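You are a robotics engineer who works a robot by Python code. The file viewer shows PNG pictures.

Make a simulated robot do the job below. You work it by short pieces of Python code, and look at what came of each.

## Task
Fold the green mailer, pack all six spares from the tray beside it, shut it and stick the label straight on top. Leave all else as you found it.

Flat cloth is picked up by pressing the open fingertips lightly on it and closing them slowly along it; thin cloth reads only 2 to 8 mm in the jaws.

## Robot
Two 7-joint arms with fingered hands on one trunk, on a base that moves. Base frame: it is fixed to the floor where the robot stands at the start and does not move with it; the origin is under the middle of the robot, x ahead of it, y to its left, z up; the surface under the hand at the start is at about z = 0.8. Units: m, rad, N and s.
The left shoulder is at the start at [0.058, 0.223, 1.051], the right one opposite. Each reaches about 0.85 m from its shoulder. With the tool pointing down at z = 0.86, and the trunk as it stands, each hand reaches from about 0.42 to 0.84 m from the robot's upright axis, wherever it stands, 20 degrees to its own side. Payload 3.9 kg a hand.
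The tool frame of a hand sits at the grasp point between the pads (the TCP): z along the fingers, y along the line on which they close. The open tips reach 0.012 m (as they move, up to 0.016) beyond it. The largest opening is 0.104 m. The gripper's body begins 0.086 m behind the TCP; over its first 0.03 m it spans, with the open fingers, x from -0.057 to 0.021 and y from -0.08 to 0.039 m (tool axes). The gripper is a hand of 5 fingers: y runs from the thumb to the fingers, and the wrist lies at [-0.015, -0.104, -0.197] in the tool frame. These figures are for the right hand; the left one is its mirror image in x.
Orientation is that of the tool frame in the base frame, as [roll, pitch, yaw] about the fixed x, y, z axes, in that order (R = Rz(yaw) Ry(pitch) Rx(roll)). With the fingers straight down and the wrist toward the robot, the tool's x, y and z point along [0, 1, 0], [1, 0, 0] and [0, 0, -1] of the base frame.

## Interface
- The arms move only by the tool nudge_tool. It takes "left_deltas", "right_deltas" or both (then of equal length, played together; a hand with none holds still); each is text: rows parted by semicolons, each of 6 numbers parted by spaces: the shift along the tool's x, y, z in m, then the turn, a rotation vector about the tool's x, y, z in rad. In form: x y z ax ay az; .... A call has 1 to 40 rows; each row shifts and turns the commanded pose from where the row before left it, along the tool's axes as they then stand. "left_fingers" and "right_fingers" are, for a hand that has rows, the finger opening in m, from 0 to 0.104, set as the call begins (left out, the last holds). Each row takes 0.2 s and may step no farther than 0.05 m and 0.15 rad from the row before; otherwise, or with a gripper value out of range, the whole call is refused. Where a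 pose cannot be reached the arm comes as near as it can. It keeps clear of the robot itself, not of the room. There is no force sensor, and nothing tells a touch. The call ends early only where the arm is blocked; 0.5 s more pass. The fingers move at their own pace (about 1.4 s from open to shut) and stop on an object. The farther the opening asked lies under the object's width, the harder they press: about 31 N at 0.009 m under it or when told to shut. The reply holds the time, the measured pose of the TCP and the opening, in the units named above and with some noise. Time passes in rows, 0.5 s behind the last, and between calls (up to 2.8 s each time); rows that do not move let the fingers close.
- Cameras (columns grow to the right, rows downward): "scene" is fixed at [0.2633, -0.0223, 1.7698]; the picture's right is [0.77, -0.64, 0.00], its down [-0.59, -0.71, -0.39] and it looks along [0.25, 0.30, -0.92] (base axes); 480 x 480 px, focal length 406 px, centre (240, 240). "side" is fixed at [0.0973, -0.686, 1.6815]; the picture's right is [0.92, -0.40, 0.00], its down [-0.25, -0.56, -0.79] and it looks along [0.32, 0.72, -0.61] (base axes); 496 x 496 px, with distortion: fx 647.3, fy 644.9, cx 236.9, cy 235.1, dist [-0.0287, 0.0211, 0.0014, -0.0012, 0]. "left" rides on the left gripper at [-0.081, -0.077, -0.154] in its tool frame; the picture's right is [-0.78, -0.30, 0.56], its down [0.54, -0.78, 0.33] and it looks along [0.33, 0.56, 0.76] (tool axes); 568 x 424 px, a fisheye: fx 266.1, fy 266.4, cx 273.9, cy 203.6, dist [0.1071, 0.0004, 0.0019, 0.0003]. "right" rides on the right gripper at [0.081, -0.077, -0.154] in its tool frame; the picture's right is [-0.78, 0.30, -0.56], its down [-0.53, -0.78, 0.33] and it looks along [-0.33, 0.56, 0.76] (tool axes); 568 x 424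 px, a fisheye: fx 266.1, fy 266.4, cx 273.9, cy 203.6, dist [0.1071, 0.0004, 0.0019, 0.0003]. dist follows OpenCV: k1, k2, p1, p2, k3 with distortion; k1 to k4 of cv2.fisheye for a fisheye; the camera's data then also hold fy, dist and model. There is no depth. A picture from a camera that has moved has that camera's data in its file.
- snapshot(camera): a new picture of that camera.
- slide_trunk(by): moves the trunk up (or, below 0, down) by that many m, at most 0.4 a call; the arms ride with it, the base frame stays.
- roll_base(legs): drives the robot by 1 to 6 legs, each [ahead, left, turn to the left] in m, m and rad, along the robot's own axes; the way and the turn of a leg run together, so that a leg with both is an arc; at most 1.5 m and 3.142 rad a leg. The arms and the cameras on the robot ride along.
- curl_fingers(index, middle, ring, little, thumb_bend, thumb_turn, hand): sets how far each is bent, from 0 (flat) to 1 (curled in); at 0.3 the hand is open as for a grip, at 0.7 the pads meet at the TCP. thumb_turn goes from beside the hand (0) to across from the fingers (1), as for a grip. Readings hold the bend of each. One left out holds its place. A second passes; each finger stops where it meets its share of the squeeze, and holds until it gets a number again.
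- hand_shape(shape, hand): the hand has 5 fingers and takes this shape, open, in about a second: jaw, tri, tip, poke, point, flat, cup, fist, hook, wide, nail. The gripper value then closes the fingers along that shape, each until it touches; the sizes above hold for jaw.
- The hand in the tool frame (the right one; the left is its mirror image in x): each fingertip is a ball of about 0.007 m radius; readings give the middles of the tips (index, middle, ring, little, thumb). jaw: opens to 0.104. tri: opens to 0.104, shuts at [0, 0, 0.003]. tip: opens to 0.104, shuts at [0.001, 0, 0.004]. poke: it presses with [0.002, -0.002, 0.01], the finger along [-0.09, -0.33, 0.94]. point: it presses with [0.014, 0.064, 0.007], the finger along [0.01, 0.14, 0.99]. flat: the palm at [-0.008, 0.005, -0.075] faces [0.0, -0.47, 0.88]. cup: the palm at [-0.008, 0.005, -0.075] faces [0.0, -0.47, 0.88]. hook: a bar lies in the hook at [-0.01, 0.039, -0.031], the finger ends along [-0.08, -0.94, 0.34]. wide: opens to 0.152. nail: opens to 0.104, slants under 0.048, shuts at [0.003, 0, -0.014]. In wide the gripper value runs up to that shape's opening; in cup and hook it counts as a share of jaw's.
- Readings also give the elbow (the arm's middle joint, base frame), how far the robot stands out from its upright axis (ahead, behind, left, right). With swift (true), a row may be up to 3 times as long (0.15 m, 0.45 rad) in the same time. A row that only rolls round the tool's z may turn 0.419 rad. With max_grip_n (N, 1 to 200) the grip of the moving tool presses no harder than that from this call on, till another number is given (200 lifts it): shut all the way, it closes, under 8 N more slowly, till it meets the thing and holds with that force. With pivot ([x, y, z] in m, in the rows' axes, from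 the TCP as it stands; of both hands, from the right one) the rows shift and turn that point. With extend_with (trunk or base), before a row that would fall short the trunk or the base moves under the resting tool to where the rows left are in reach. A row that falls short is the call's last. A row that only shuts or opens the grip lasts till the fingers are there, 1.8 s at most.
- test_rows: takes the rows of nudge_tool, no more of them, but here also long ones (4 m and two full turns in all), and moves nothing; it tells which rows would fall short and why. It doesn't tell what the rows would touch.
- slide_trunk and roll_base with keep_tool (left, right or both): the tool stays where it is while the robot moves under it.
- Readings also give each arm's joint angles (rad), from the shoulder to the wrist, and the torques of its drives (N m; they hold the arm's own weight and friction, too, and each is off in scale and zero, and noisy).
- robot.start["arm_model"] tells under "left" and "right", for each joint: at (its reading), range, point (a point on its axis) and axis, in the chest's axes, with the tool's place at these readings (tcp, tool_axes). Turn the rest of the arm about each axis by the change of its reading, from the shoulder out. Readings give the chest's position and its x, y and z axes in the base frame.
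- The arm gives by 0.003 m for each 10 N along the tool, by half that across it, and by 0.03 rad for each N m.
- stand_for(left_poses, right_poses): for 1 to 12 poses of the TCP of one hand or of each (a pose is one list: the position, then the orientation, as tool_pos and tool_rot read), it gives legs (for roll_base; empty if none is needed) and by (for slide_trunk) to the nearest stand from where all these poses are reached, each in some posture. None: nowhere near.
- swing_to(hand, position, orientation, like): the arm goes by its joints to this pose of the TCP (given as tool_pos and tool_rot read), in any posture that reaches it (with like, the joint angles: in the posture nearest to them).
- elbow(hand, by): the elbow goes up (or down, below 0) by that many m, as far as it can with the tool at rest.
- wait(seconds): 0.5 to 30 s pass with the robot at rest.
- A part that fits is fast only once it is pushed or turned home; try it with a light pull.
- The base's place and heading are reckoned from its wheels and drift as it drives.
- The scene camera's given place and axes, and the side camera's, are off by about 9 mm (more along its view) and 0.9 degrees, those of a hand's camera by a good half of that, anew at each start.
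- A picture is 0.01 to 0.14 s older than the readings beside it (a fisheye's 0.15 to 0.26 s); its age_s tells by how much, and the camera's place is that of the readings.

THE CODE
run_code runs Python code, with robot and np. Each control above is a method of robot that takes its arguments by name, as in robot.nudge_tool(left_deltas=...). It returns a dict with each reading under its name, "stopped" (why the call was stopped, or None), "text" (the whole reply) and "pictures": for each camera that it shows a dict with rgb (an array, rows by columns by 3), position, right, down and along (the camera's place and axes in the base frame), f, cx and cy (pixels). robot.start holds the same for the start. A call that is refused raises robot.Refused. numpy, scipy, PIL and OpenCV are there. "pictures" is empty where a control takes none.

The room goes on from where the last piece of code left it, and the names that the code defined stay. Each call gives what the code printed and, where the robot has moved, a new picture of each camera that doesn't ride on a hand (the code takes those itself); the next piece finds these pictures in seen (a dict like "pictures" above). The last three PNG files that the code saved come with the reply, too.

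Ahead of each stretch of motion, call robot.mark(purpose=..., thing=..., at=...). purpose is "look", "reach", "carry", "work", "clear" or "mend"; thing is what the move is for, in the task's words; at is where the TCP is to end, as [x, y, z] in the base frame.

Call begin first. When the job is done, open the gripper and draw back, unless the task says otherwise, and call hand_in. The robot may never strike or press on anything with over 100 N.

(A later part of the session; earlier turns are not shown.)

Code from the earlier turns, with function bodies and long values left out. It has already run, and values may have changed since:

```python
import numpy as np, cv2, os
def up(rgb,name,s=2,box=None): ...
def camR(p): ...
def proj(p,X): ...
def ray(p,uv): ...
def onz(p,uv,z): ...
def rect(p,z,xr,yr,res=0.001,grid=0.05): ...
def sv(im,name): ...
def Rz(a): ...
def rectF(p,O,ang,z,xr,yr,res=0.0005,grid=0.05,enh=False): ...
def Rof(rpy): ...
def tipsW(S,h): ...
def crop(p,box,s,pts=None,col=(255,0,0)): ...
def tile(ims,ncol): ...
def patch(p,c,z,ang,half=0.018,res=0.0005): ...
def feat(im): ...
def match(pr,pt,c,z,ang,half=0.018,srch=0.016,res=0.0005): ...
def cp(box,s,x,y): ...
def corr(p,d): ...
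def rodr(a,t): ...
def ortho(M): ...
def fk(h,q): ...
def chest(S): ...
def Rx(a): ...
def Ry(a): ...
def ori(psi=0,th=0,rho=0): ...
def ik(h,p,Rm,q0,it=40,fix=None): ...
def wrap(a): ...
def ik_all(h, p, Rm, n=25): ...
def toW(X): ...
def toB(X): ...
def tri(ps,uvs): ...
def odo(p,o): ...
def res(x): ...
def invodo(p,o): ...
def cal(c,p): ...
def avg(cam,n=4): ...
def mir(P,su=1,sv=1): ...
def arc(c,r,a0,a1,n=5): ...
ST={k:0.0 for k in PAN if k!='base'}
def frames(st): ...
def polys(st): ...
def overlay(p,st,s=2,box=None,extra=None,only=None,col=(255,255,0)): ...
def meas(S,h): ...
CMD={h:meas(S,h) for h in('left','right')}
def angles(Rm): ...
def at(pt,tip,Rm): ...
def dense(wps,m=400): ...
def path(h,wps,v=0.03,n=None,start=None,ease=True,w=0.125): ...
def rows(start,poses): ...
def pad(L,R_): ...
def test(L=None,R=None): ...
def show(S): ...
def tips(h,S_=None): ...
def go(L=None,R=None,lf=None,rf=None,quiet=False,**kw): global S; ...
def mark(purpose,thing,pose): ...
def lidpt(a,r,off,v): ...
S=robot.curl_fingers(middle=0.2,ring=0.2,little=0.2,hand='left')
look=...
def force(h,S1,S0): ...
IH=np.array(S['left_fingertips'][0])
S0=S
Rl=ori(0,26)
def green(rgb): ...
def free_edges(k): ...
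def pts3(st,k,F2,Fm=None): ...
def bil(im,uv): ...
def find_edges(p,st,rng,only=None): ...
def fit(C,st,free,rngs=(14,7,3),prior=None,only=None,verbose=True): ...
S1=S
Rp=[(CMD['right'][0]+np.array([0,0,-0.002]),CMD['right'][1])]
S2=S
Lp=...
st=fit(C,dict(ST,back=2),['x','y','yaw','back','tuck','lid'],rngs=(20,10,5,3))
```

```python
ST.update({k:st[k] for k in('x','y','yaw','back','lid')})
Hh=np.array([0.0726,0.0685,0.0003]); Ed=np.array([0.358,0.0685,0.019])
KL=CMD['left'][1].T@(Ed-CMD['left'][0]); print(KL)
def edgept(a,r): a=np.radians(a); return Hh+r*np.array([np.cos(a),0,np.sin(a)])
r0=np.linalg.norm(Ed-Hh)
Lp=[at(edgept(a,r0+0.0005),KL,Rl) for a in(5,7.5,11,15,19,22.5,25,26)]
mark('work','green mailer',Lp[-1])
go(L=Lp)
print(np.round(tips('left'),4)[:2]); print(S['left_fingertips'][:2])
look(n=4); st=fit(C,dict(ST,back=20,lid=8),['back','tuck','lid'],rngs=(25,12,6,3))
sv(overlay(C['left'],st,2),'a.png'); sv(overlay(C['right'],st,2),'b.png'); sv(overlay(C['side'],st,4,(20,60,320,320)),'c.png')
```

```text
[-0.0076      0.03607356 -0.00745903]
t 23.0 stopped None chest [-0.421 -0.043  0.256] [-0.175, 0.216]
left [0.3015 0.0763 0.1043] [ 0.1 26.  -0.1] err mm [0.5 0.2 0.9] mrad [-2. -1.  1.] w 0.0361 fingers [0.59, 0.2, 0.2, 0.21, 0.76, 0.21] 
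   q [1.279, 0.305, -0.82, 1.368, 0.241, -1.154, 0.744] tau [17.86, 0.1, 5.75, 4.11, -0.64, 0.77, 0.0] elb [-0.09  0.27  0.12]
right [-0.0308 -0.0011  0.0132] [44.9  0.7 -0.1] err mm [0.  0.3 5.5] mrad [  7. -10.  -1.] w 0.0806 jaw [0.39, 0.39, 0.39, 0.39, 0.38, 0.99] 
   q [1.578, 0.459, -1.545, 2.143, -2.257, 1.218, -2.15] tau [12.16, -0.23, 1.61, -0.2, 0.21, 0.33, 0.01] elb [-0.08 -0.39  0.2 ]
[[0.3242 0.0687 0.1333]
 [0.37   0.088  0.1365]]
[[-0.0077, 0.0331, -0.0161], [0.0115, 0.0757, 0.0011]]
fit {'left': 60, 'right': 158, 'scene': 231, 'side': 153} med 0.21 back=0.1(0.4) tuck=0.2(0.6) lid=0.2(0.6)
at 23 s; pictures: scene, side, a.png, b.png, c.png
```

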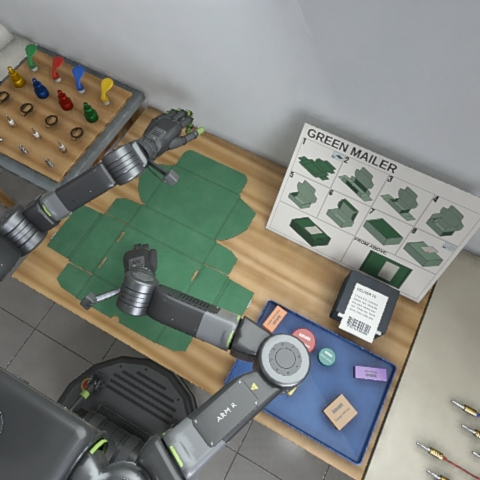

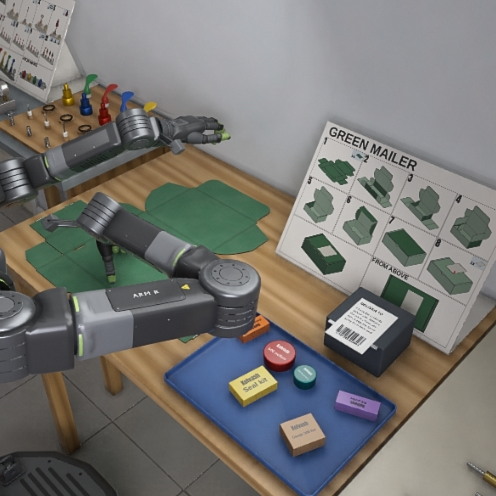

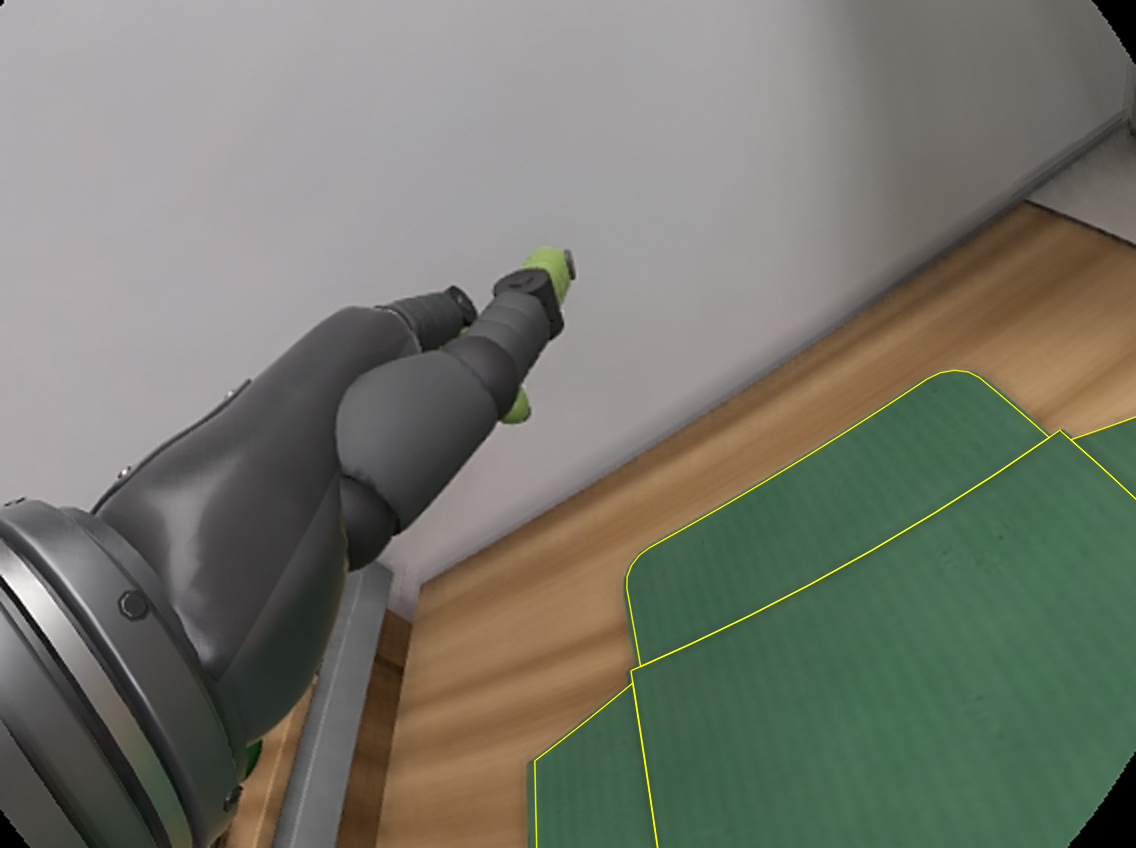

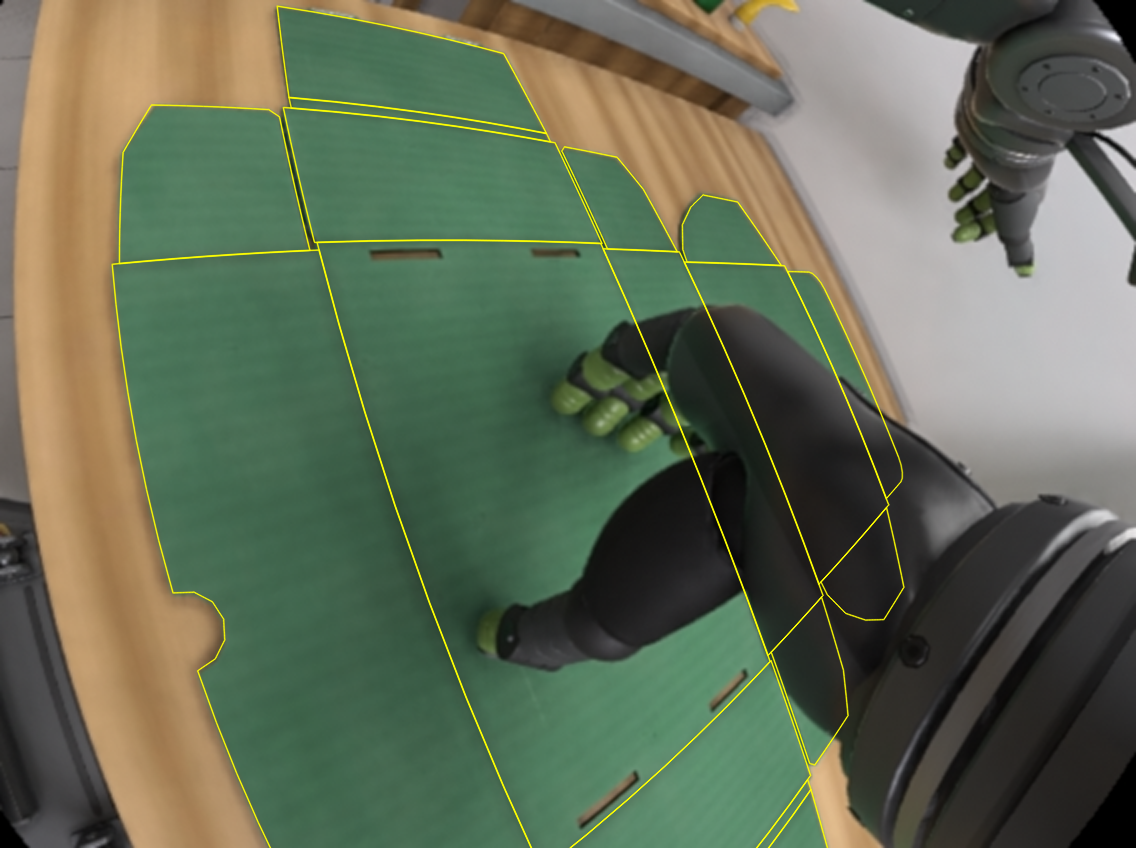

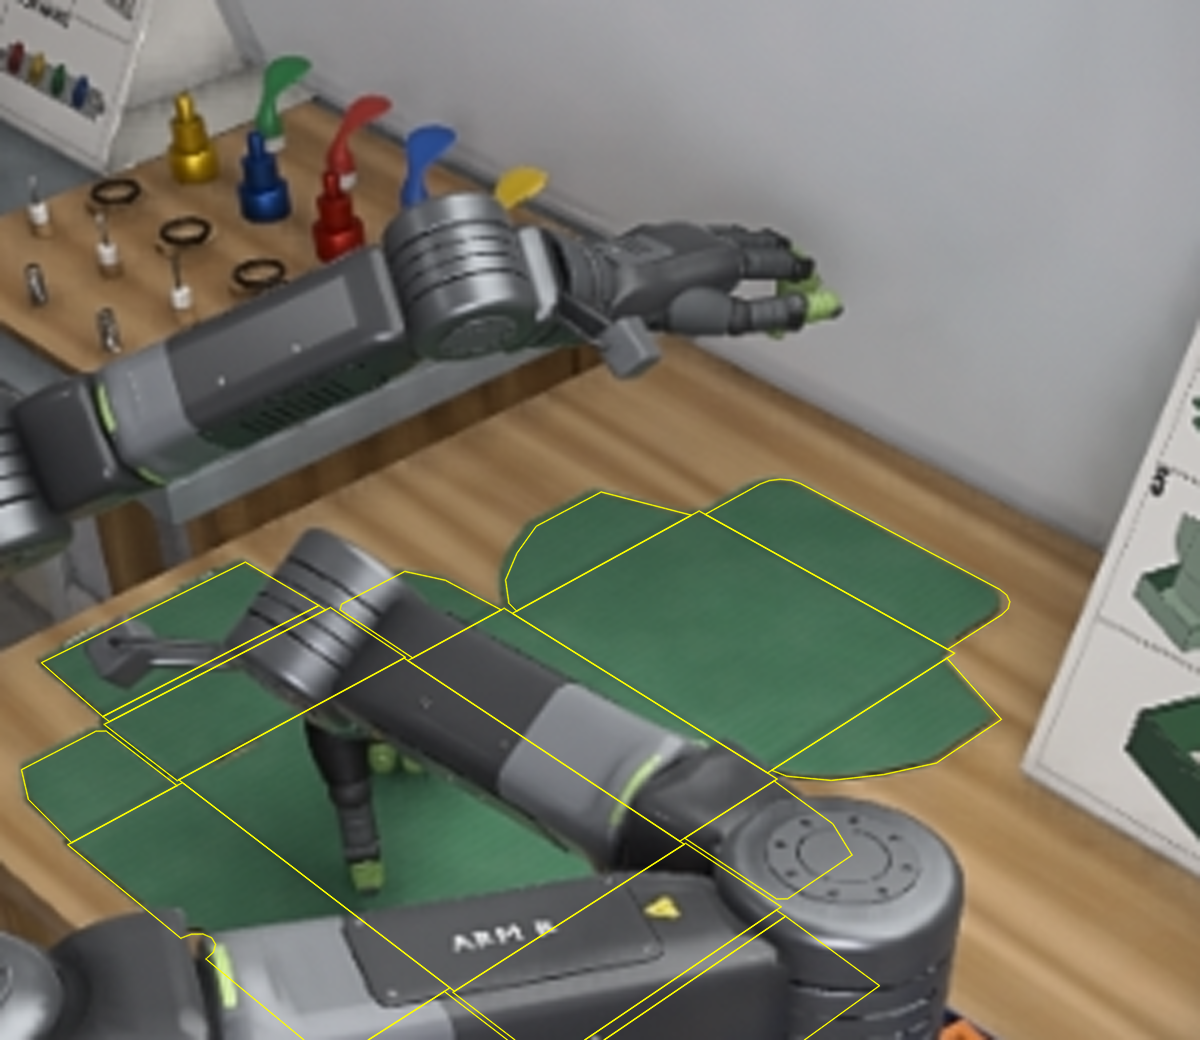

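```python
st=fit(C,dict(ST,back=0,lid=0),['x','y','yaw'],rngs=(6,3)); ST.update(st)
V0=0.060
ue=0.3625+st['x']-np.radians(st['yaw'])*V0; Hh=np.array([ue-0.286,V0,0.0003]); print(ue)
Lp=path('left',[at((ue+0.002,V0+0.002,0.06),IH,Rl),at((ue+0.0105,V0,0.014),IH,Rl)],v=0.03)+[at((ue+0.0105,V0,z),IH,Rl) for z in(0.008,0.005,0.0035,0.0035)]
Lp+=[at((ue+d,V0,0.0035),IH,Rl) for d in(0.007,0.004,0.001,-0.0015,-0.0035,-0.004)]
Lp+=[at((ue+d,V0,z),IH,Rl) for d,z in[(-0.0045,0.005),(-0.005,0.008),(-0.0055,0.012)]]
Lp+=[at(edgept(a,r),KL,ori(0,26+a-1)) for a,r in[(2,0.286),(3.2,0.2858),(4.5,0.2855),(5.8,0.2852),(6.8,0.285)]]
print([np.round(p+Rm@IH,4).tolist() for p,Rm in Lp[-8:]])
mark('mend','green mailer',Lp[-1])
go(L=Lp,max_grip_n=2)
print(np.round(tips('left'),4)[:2]); print(S['left_fingertips'][:2])
look(n=5); st=fit(C,dict(ST,back=4,lid=3),['x','back','tuck','lid'],rngs=(20,10,5,3))
sv(tile([crop(C['left'],(235,180,295,240),12),crop(C['right'],(400,110,460,170),12)],2),'a.png'); sv(overlay(C['left'],st,2),'b.png')
```

```text
fit {'left': 55, 'right': 148, 'scene': 230, 'side': 160} med 0.25 x=-4.0(1.0) y=-1.3(1.0) yaw=0.7(0.1)
0.3578138286657071
[[0.3533, 0.06, 0.005], [0.3528, 0.06, 0.008], [0.3523, 0.06, 0.012], [0.351, 0.06, 0.0172], [0.3504, 0.06, 0.023], [0.3495, 0.06, 0.0293], [0.3485, 0.06, 0.0356], [0.3476, 0.06, 0.0404]]
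t 28.7 stopped None chest [-0.421 -0.042  0.256] [-0.175, 0.216]
left [0.3278 0.0685 0.0091] [ 0.4 31.7 -0.3] err mm [-0.3  0.9  0.4] mrad [-5.  2.  3.] w 0.0355 fingers [0.56, 0.2, 0.2, 0.21, 0.76, 0.21] 
   q [1.129, 0.243, -0.845, 1.192, -0.024, -0.848, 0.888] tau [17.13, 0.49, 4.98, 5.39, -0.72, 0.64, 0.07] elb [-0.11  0.25  0.08]
right [-0.0295 -0.0017  0.0127] [44.8  0.9 -0.1] err mm [ 1.3 -0.3  5. ] mrad [ 10. -12.  -3.] w 0.0777 jaw [0.39, 0.39, 0.39, 0.39, 0.4, 0.99] 
   q [1.576, 0.457, -1.545, 2.143, -2.262, 1.218, -2.149] tau [11.84, 0.5, 1.7, -0.03, 0.34, 0.44, -0.03] elb [-0.08 -0.39  0.2 ]
[[0.3494 0.0604 0.0423]
 [0.3927 0.0804 0.0478]]
[[-0.0084, 0.0358, -0.0169], [0.0115, 0.0757, 0.0011]]
fit {'left': 58, 'right': 143, 'scene': 153, 'side': 120} med 0.2 x=-3.7(1.0) back=0.2(0.5) tuck=-0.4(0.6) lid=0.0(0.6)
at 29 s; pictures: scene, side, a.png, b.png
```

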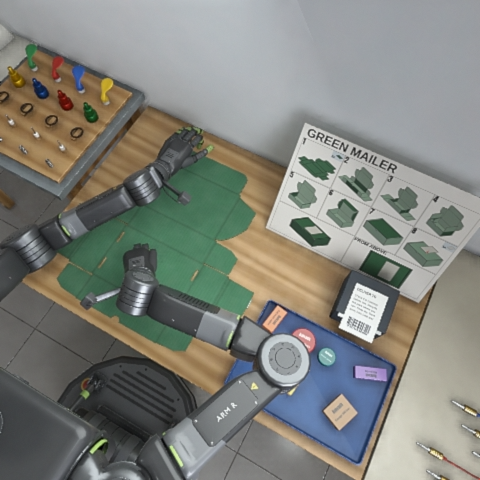

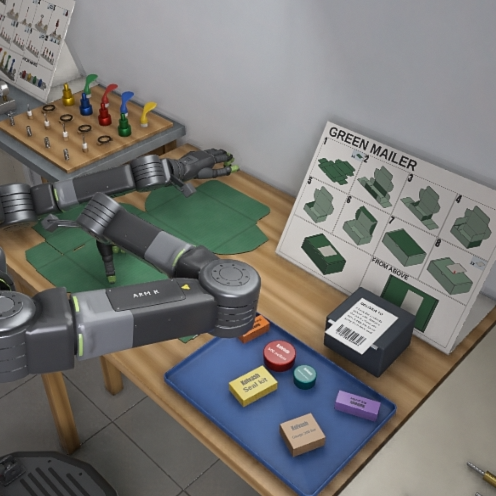

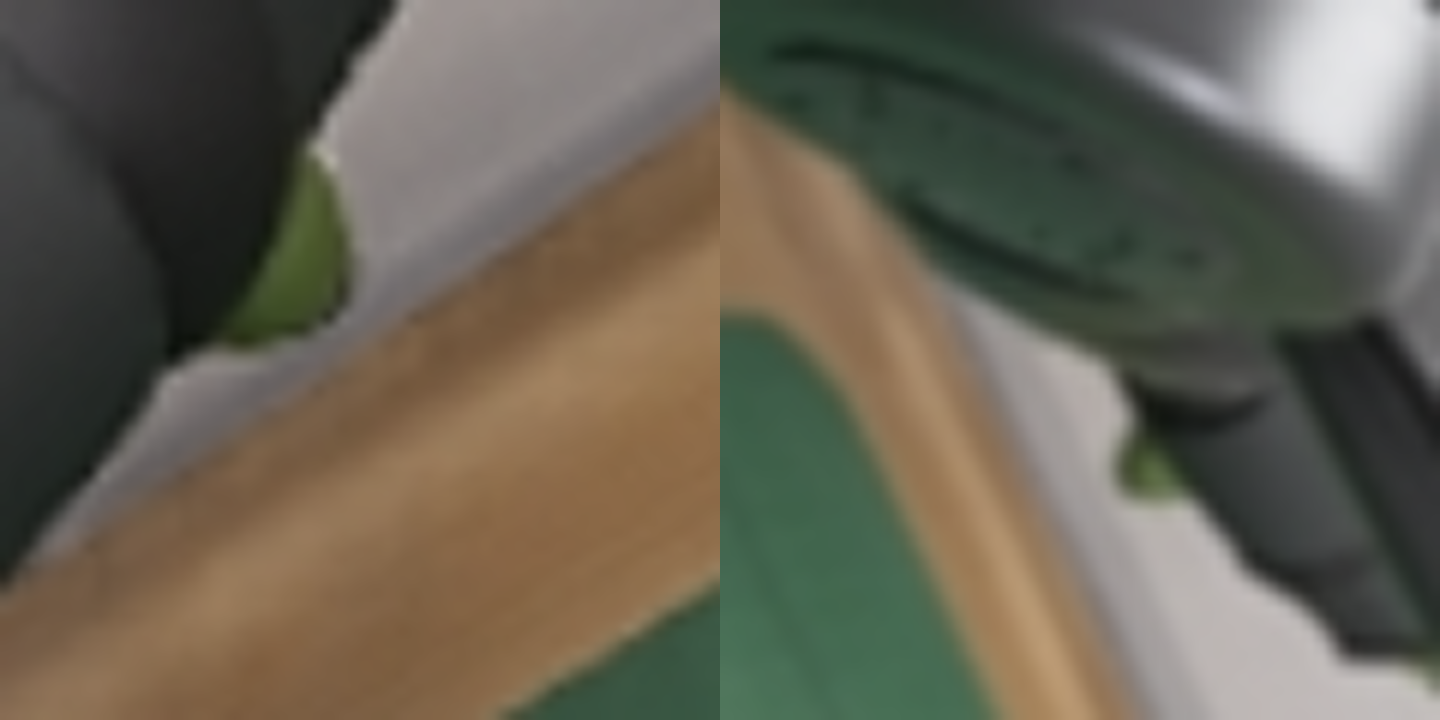

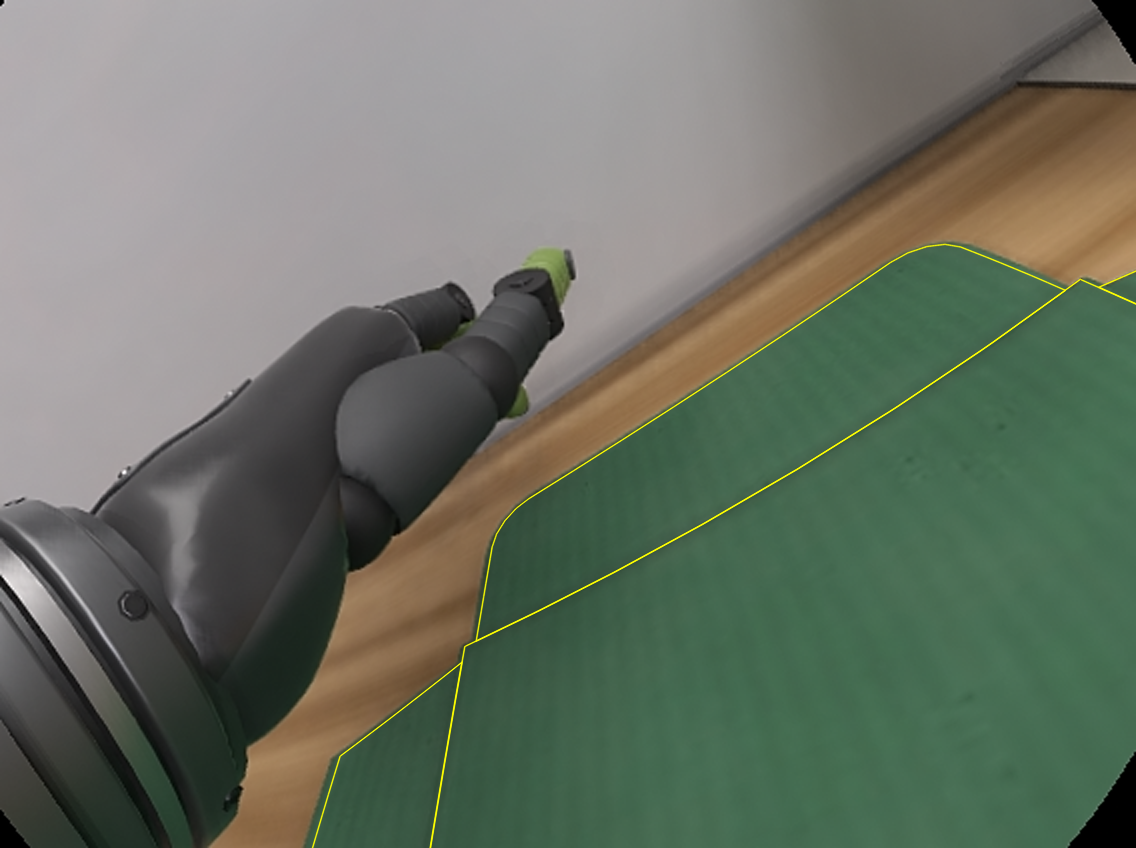

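```python
look(n=10); p,Rm=meas(S,'left'); c=np.array(S['left_fingertips'][0])
def lines(pc,box,s):
    im=crop(pc,box,s).copy()
    for a,col in((-10,(255,0,0)),(20,(255,255,0)),(50,(0,200,255))):
        d=np.array([0.05,np.cos(np.radians(a)),-np.sin(np.radians(a))]); Q=toB(np.array([c,c+0.02*d])@Rm.T+p); uv=((proj(pc,Q)-box[:2]+.5)*s).astype(int)
        cv2.line(im,tuple(uv[0].tolist()),tuple(uv[1].tolist()),col,1)
    return im
sv(tile([lines(C['scene'],(180,120,225,165),16),crop(C['scene'],(180,120,225,165),16),lines(C['side'],(200,140,245,185),16),crop(C['side'],(200,140,245,185),16)],2),'a.png')
print(sorted(os.listdir('pics'))[-30:])
```

```text
['338_scene.json', '338_scene.png', '339_scene.json', '339_scene.png', '340_scene.json', '340_scene.png', '341_scene.json', '341_scene.png', '342_scene.json', '342_scene.png', '343_side.json', '343_side.png', '344_side.json', '344_side.png', '345_side.json', '345_side.png', '346_side.json', '346_side.png', '347_side.json', '347_side.png', '348_side.json', '348_side.png', '349_side.json', '349_side.png', '350_side.json', '350_side.png', '351_side.json', '351_side.png', '352_side.json', '352_side.png']
at 29 s; pictures: a.png
```

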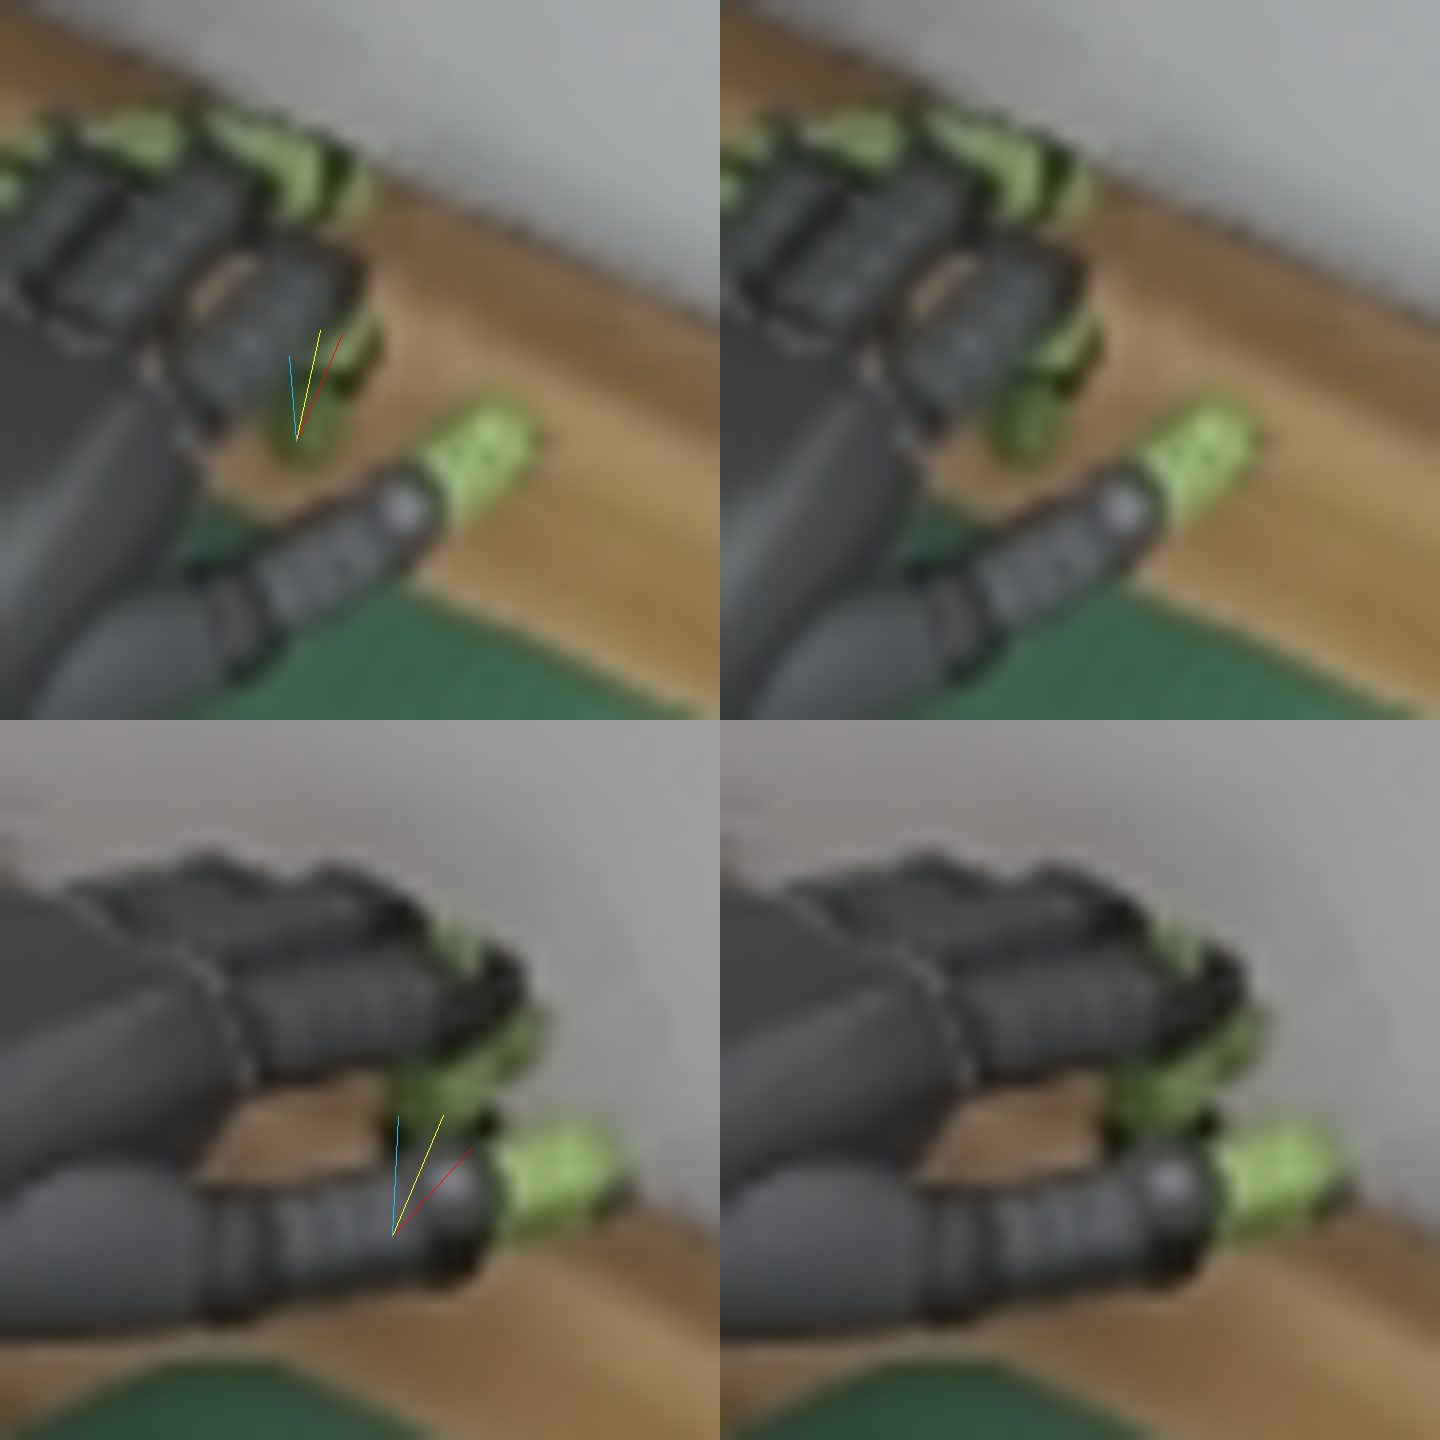

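```python
ue=0.3580; Hh=np.array([ue-0.286,V0,0.0003])
Lp=path('left',[at((ue+0.006,V0,0.028),IH,Rl),at((ue+0.009,V0,0.014),IH,Rl)],n=4)+[at((ue+0.009,V0,z),IH,Rl) for z in(0.008,0.005,0.0035)]
mark('mend','green mailer',Lp[-1])
go(L=Lp,max_grip_n=200,quiet=True); print(np.round(tips('left'),4)[0],S['left_fingertips'][0]); S1=S
dy=S['left_fingertips'][0][1]-0.0343; print(dy)
Lp=[at((ue+d,V0,0.0035),IH,Rl) for d in(0.006,0.003,0.0005,-0.0015,-0.0035,-0.0045,-0.0045)]
go(L=Lp); print(np.round(tips('left'),4)[0],S['left_fingertips'][0],force('left',S,S1))
look(n=5); st=fit(C,ST,['x','y','yaw','tuck'],rngs=(6,3))
sv(tile([overlay(C['left'],ST,12,(235,180,295,240)),crop(C['left'],(235,180,295,240),12)],2),'a.png')
```

```text
[0.3713 0.0588 0.007 ] [-0.0087, 0.0357, -0.017]
0.0014000000000000054
t 32.2 stopped None chest [-0.422 -0.043  0.256] [-0.175, 0.216]
left [ 0.3323  0.0687 -0.0247] [ 0.4 26.2 -0.3] err mm [1.5 1.1 1.3] mrad [-5. -4.  4.] w 0.0345 fingers [0.53, 0.2, 0.2, 0.21, 0.76, 0.21] 
   q [1.152, 0.213, -0.874, 1.07, 0.065, -0.826, 0.853] tau [15.57, 0.35, 3.94, 4.26, -0.14, 0.19, -0.08] elb [-0.11  0.24  0.08]
right [-0.0297 -0.0019  0.0126] [45.   0.2  0.2] err mm [ 1.1 -0.5  4.9] mrad [ 5. -0. -0.] w 0.0782 jaw [0.41, 0.39, 0.39, 0.39, 0.4, 0.99] 
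   q [1.576, 0.457, -1.545, 2.136, -2.25, 1.216, -2.154] tau [12.46, -0.22, 1.74, 0.52, 0.21, 0.46, 0.0] elb [-0.08 -0.39  0.2 ]
[0.3593 0.0608 0.0066] [-0.0081, 0.038, -0.0161] [-2.3 -0.   0.6]
fit {'left': 37, 'right': 118, 'scene': 152, 'side': 100} med 0.19 x=-4.2(0.8) y=-1.9(0.7) yaw=0.7(0.1) tuck=0.2(0.3)
at 32 s; pictures: scene, side, a.png
```

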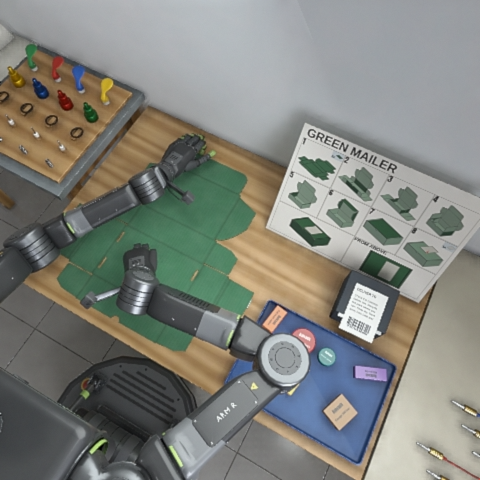

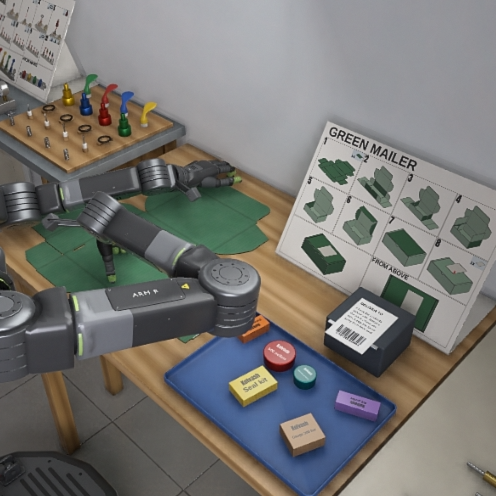

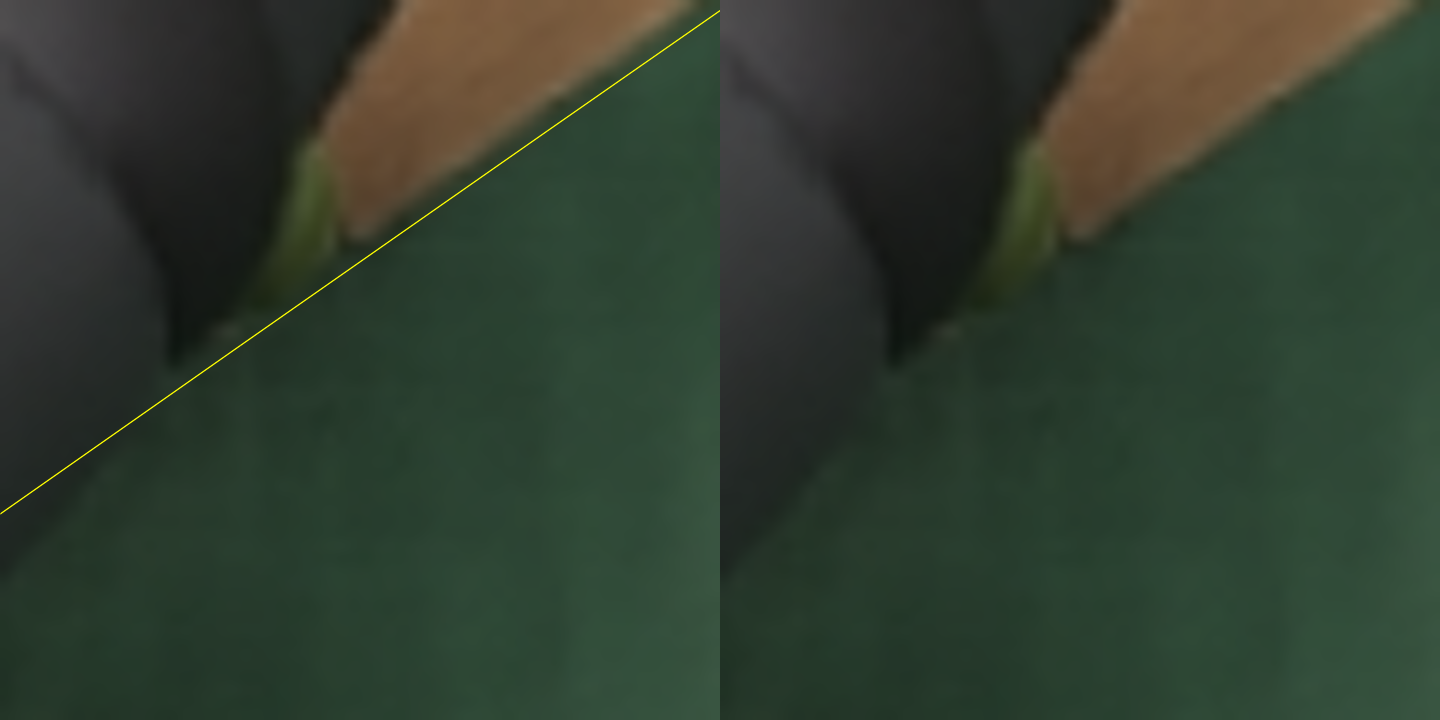

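```python
Lp=[at((ue+d,V0,z),IH,Rl) for d,z in[(-0.0055,0.004),(-0.0063,0.006),(-0.007,0.009),(-0.0076,0.013),(-0.0083,0.018),(-0.009,0.023),(-0.0095,0.027)]]
mark('work','green mailer',Lp[-1])
go(L=Lp); print(np.round(tips('left'),4)[0],S['left_fingertips'][0],force('left',S,S1))
look(n=5); st=fit(C,dict(ST,back=2,lid=2),['x','y','yaw','back','tuck','lid'],rngs=(20,10,5,3))
sv(tile([overlay(C['left'],st,12,(235,180,295,240)),crop(C['left'],(235,180,295,240),12)],2),'a.png')
```

```text
t 33.9 stopped None chest [-0.421 -0.043  0.256] [-0.175, 0.216]
left [ 0.3289  0.0681 -0.0016] [ 0.5 26.  -0.5] err mm [3.  0.5 0.9] mrad [-8. -1.  4.] w 0.0351 fingers [0.53, 0.2, 0.2, 0.21, 0.76, 0.21] 
   q [1.168, 0.23, -0.862, 1.136, 0.094, -0.894, 0.827] tau [17.62, -0.25, 4.83, 5.77, -0.31, 0.64, -0.02] elb [-0.11  0.24  0.09]
right [-0.0297 -0.0018  0.0126] [44.9  0.4  0.1] err mm [ 1.1 -0.4  4.9] mrad [ 7. -4. -2.] w 0.0783 jaw [0.41, 0.39, 0.39, 0.39, 0.4, 0.99] 
   q [1.576, 0.457, -1.545, 2.138, -2.25, 1.216, -2.154] tau [11.78, 0.61, 1.68, 0.61, 0.05, 0.38, -0.05] elb [-0.08 -0.39  0.2 ]
[0.356  0.0603 0.0296] [-0.0081, 0.038, -0.0161] [-3.6 -0.5  4.3]
fit {'left': 44, 'right': 157, 'scene': 152, 'side': 91} med 0.23 x=-4.1(0.8) y=-2.1(0.8) yaw=0.6(0.1) back=2.1(0.6) tuck=-1.2(0.6) lid=2.9(0.8)
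at 34 s; pictures: scene, side, a.png
```

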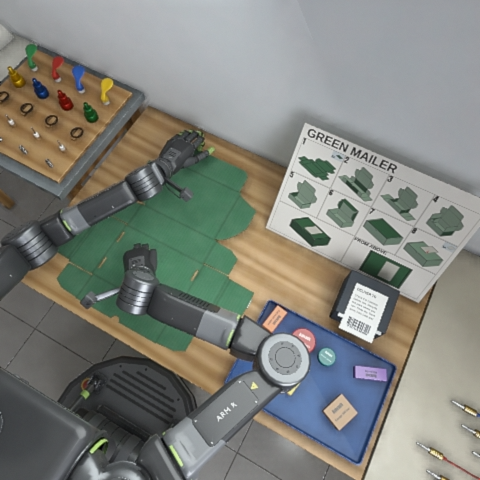

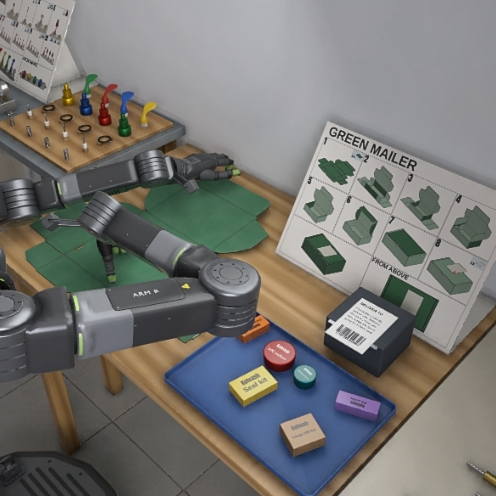

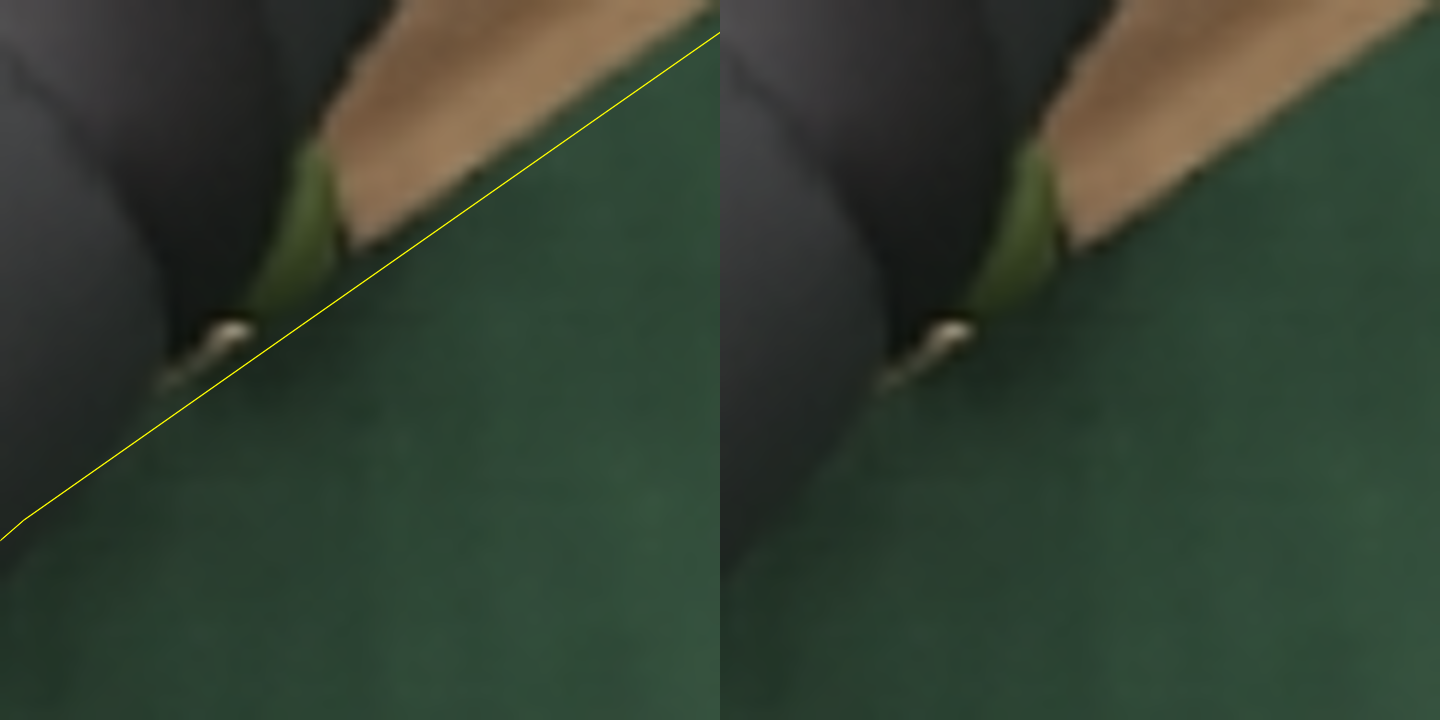

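```python
ST.update({k:st[k] for k in('x','y','yaw')})
mark('work','green mailer',CMD['left'])
S=robot.curl_fingers(middle=0.45,hand='left'); show(S); print(np.round(tips('left'),4)[:2],S['left_fingertips'][:2])
look(n=5); st=fit(C,st,['x','y','yaw','back','tuck','lid'],rngs=(20,10,5,3))
TT=toB(tips('left'))
sv(tile([crop(C['left'],(225,170,295,240),10,TT),crop(C['right'],(400,110,470,180),10,TT),crop(C['side'],(190,135,260,205),10,TT),crop(C['scene'],(165,115,235,185),10,TT)],2),'a.png')
```

```text
t 34.9 stopped None chest [-0.421 -0.043  0.256] [-0.175, 0.216]
left [ 0.3288  0.068  -0.0016] [ 0.5 26.  -0.5] err mm [2.9 0.4 0.9] mrad [-8. -1.  4.] w 0.0351 fingers [0.53, 0.44, 0.2, 0.21, 0.76, 0.21] 
   q [1.168, 0.23, -0.862, 1.138, 0.094, -0.894, 0.827] tau [17.21, -0.62, 4.63, 5.55, -0.36, 0.71, 0.01] elb [-0.11  0.24  0.09]
right [-0.0297 -0.0018  0.0126] [44.9  0.4  0.1] err mm [ 1.1 -0.4  4.9] mrad [ 7. -4. -2.] w 0.0783 jaw [0.41, 0.39, 0.39, 0.39, 0.4, 0.99] 
   q [1.576, 0.457, -1.545, 2.138, -2.25, 1.216, -2.154] tau [12.1, 0.47, 1.85, 0.02, 0.12, 0.49, -0.07] elb [-0.08 -0.39  0.2 ]
[[0.3559 0.0603 0.0296]
 [0.3674 0.0791 0.0129]] [[-0.0081, 0.038, -0.0161], [0.0108, 0.0412, 0.0039]]
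fit {'left': 46, 'right': 159, 'scene': 153, 'side': 92} med 0.21 x=-4.1(0.8) y=-1.9(0.8) yaw=0.7(0.1) back=2.1(0.6) tuck=-0.6(0.6) lid=2.8(0.7)
at 35 s; pictures: scene, side, a.png
```

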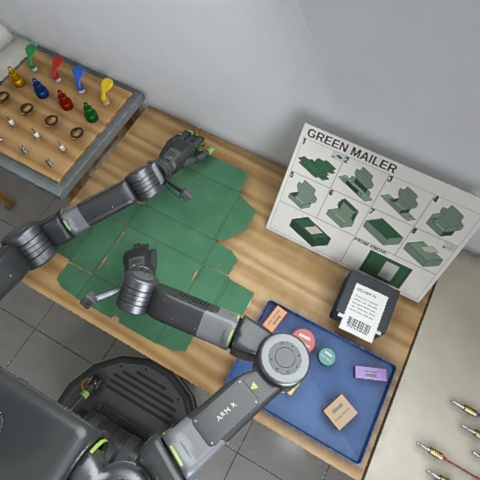

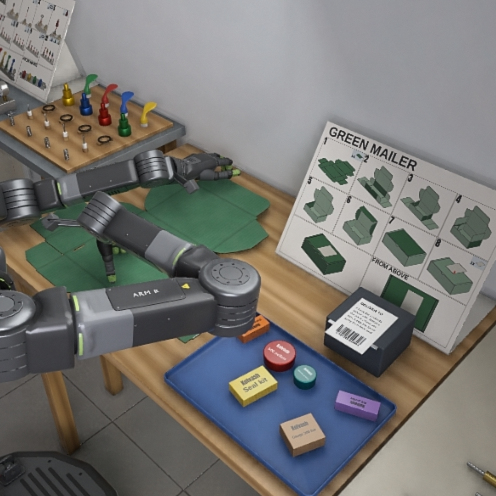

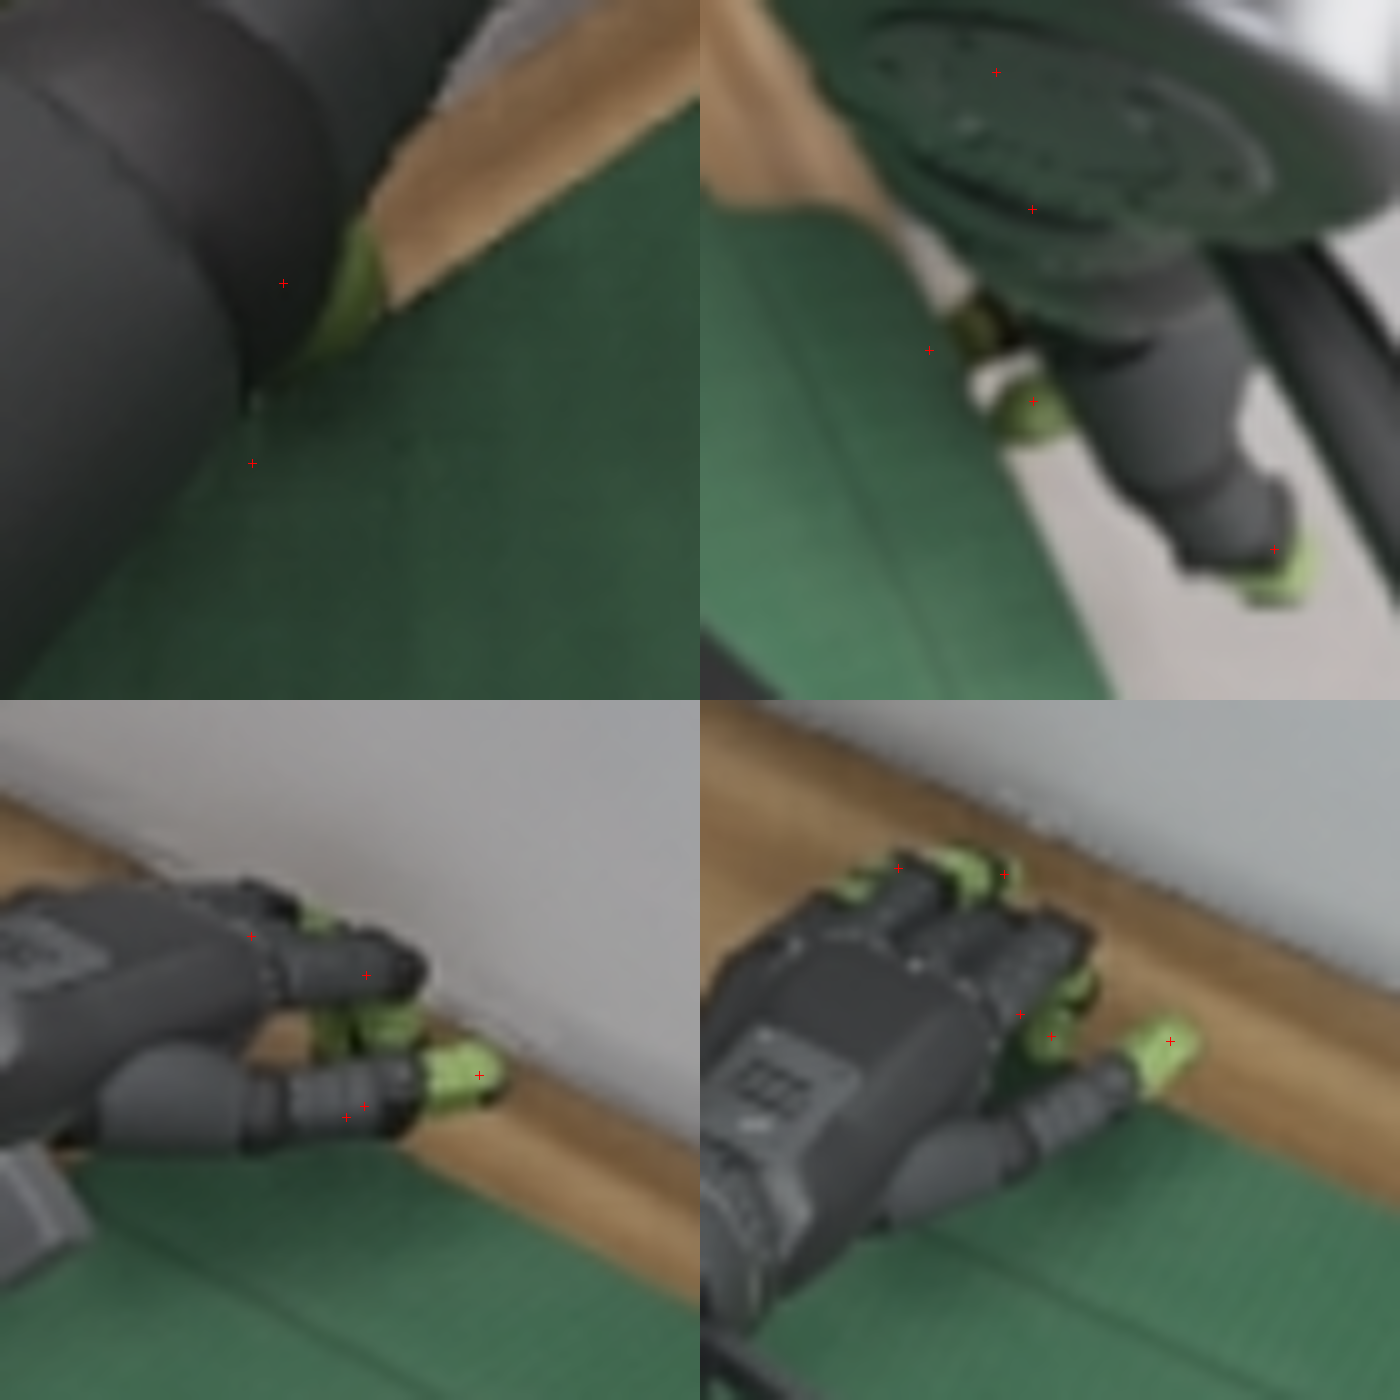

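```python
Hh=np.array([0.0715,V0,0.0003]); Ed=np.array([0.3568,V0,0.021]); KL=CMD['left'][1].T@(Ed-CMD['left'][0]); r0=np.linalg.norm(Ed-Hh); a0=np.degrees(np.arctan2(0.0207,0.2853)); print(KL,r0,a0)
Lp=[at(edgept(a0+da,r0-dr),KL,ori(0,th)) for da,dr,th in[(0.1,0.0005,24),(0.3,0.001,21),(0.5,0.0015,17),(0.8,0.002,13),(1.1,0.0025,9),(1.5,0.003,6),(2,0.0033,4)]]
test(L=Lp); mark('work','green mailer',Lp[-1])
go(L=Lp); print(np.round(tips('left'),4)[:2],S['left_fingertips'][:2])
look(n=5); st=fit(C,dict(st,back=3,lid=4),['x','y','yaw','back','tuck','lid'],rngs=(20,10,5,3))
TT=toB(tips('left'))
sv(tile([crop(C['left'],(225,170,295,240),10,TT),crop(C['right'],(390,100,460,170),10,TT),crop(C['side'],(190,135,260,205),10,TT),crop(C['scene'],(165,115,235,185),10,TT)],2),'a.png')
```

```text
[-0.0076      0.03812976 -0.00756876] 0.28604996067120864 4.149835290981962
every row is in reach
left fingertips at the last pose, as now bent (base frame): [[0.607, 0.562, 0.84], [0.604, 0.581, 0.821], [0.628, 0.61, 0.832], [0.608, 0.624, 0.849], [0.63, 0.526, 0.867]]
t 36.8 stopped None chest [-0.42  -0.042  0.257] [-0.175, 0.216]
left [0.317  0.0683 0.0208] [-0.   4.  -0.3] err mm [1.9 0.7 0.4] mrad [-5.  0. -1.] w 0.035 fingers [0.51, 0.45, 0.2, 0.21, 0.76, 0.21] 
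   q [1.393, 0.12, -0.808, 0.845, 0.485, -1.176, 0.51] tau [18.63, -1.24, 3.78, 4.88, 0.26, 0.01, -0.1] elb [-0.07  0.21  0.15]
right [-0.0297 -0.0017  0.0126] [44.9  0.4  0.2] err mm [ 1.1 -0.3  4.9] mrad [ 8. -3. -2.] w 0.0783 jaw [0.41, 0.4, 0.39, 0.39, 0.4, 0.99] 
   q [1.576, 0.457, -1.545, 2.14, -2.25, 1.218, -2.152] tau [11.75, 0.88, 1.67, 0.21, 0.06, 0.49, -0.07] elb [-0.08 -0.39  0.2 ]
[[0.3573 0.0603 0.0382]
 [0.3558 0.0794 0.0195]] [[-0.0081, 0.0414, -0.0145], [0.0111, 0.0386, 0.0039]]
fit {'left': 51, 'right': 157, 'scene': 188, 'side': 137} med 0.25 x=-4.0(0.6) y=-1.9(0.7) yaw=0.8(0.1) back=3.1(0.5) tuck=-0.0(0.6) lid=4.2(0.7)
at 37 s; pictures: scene, side, a.png
```

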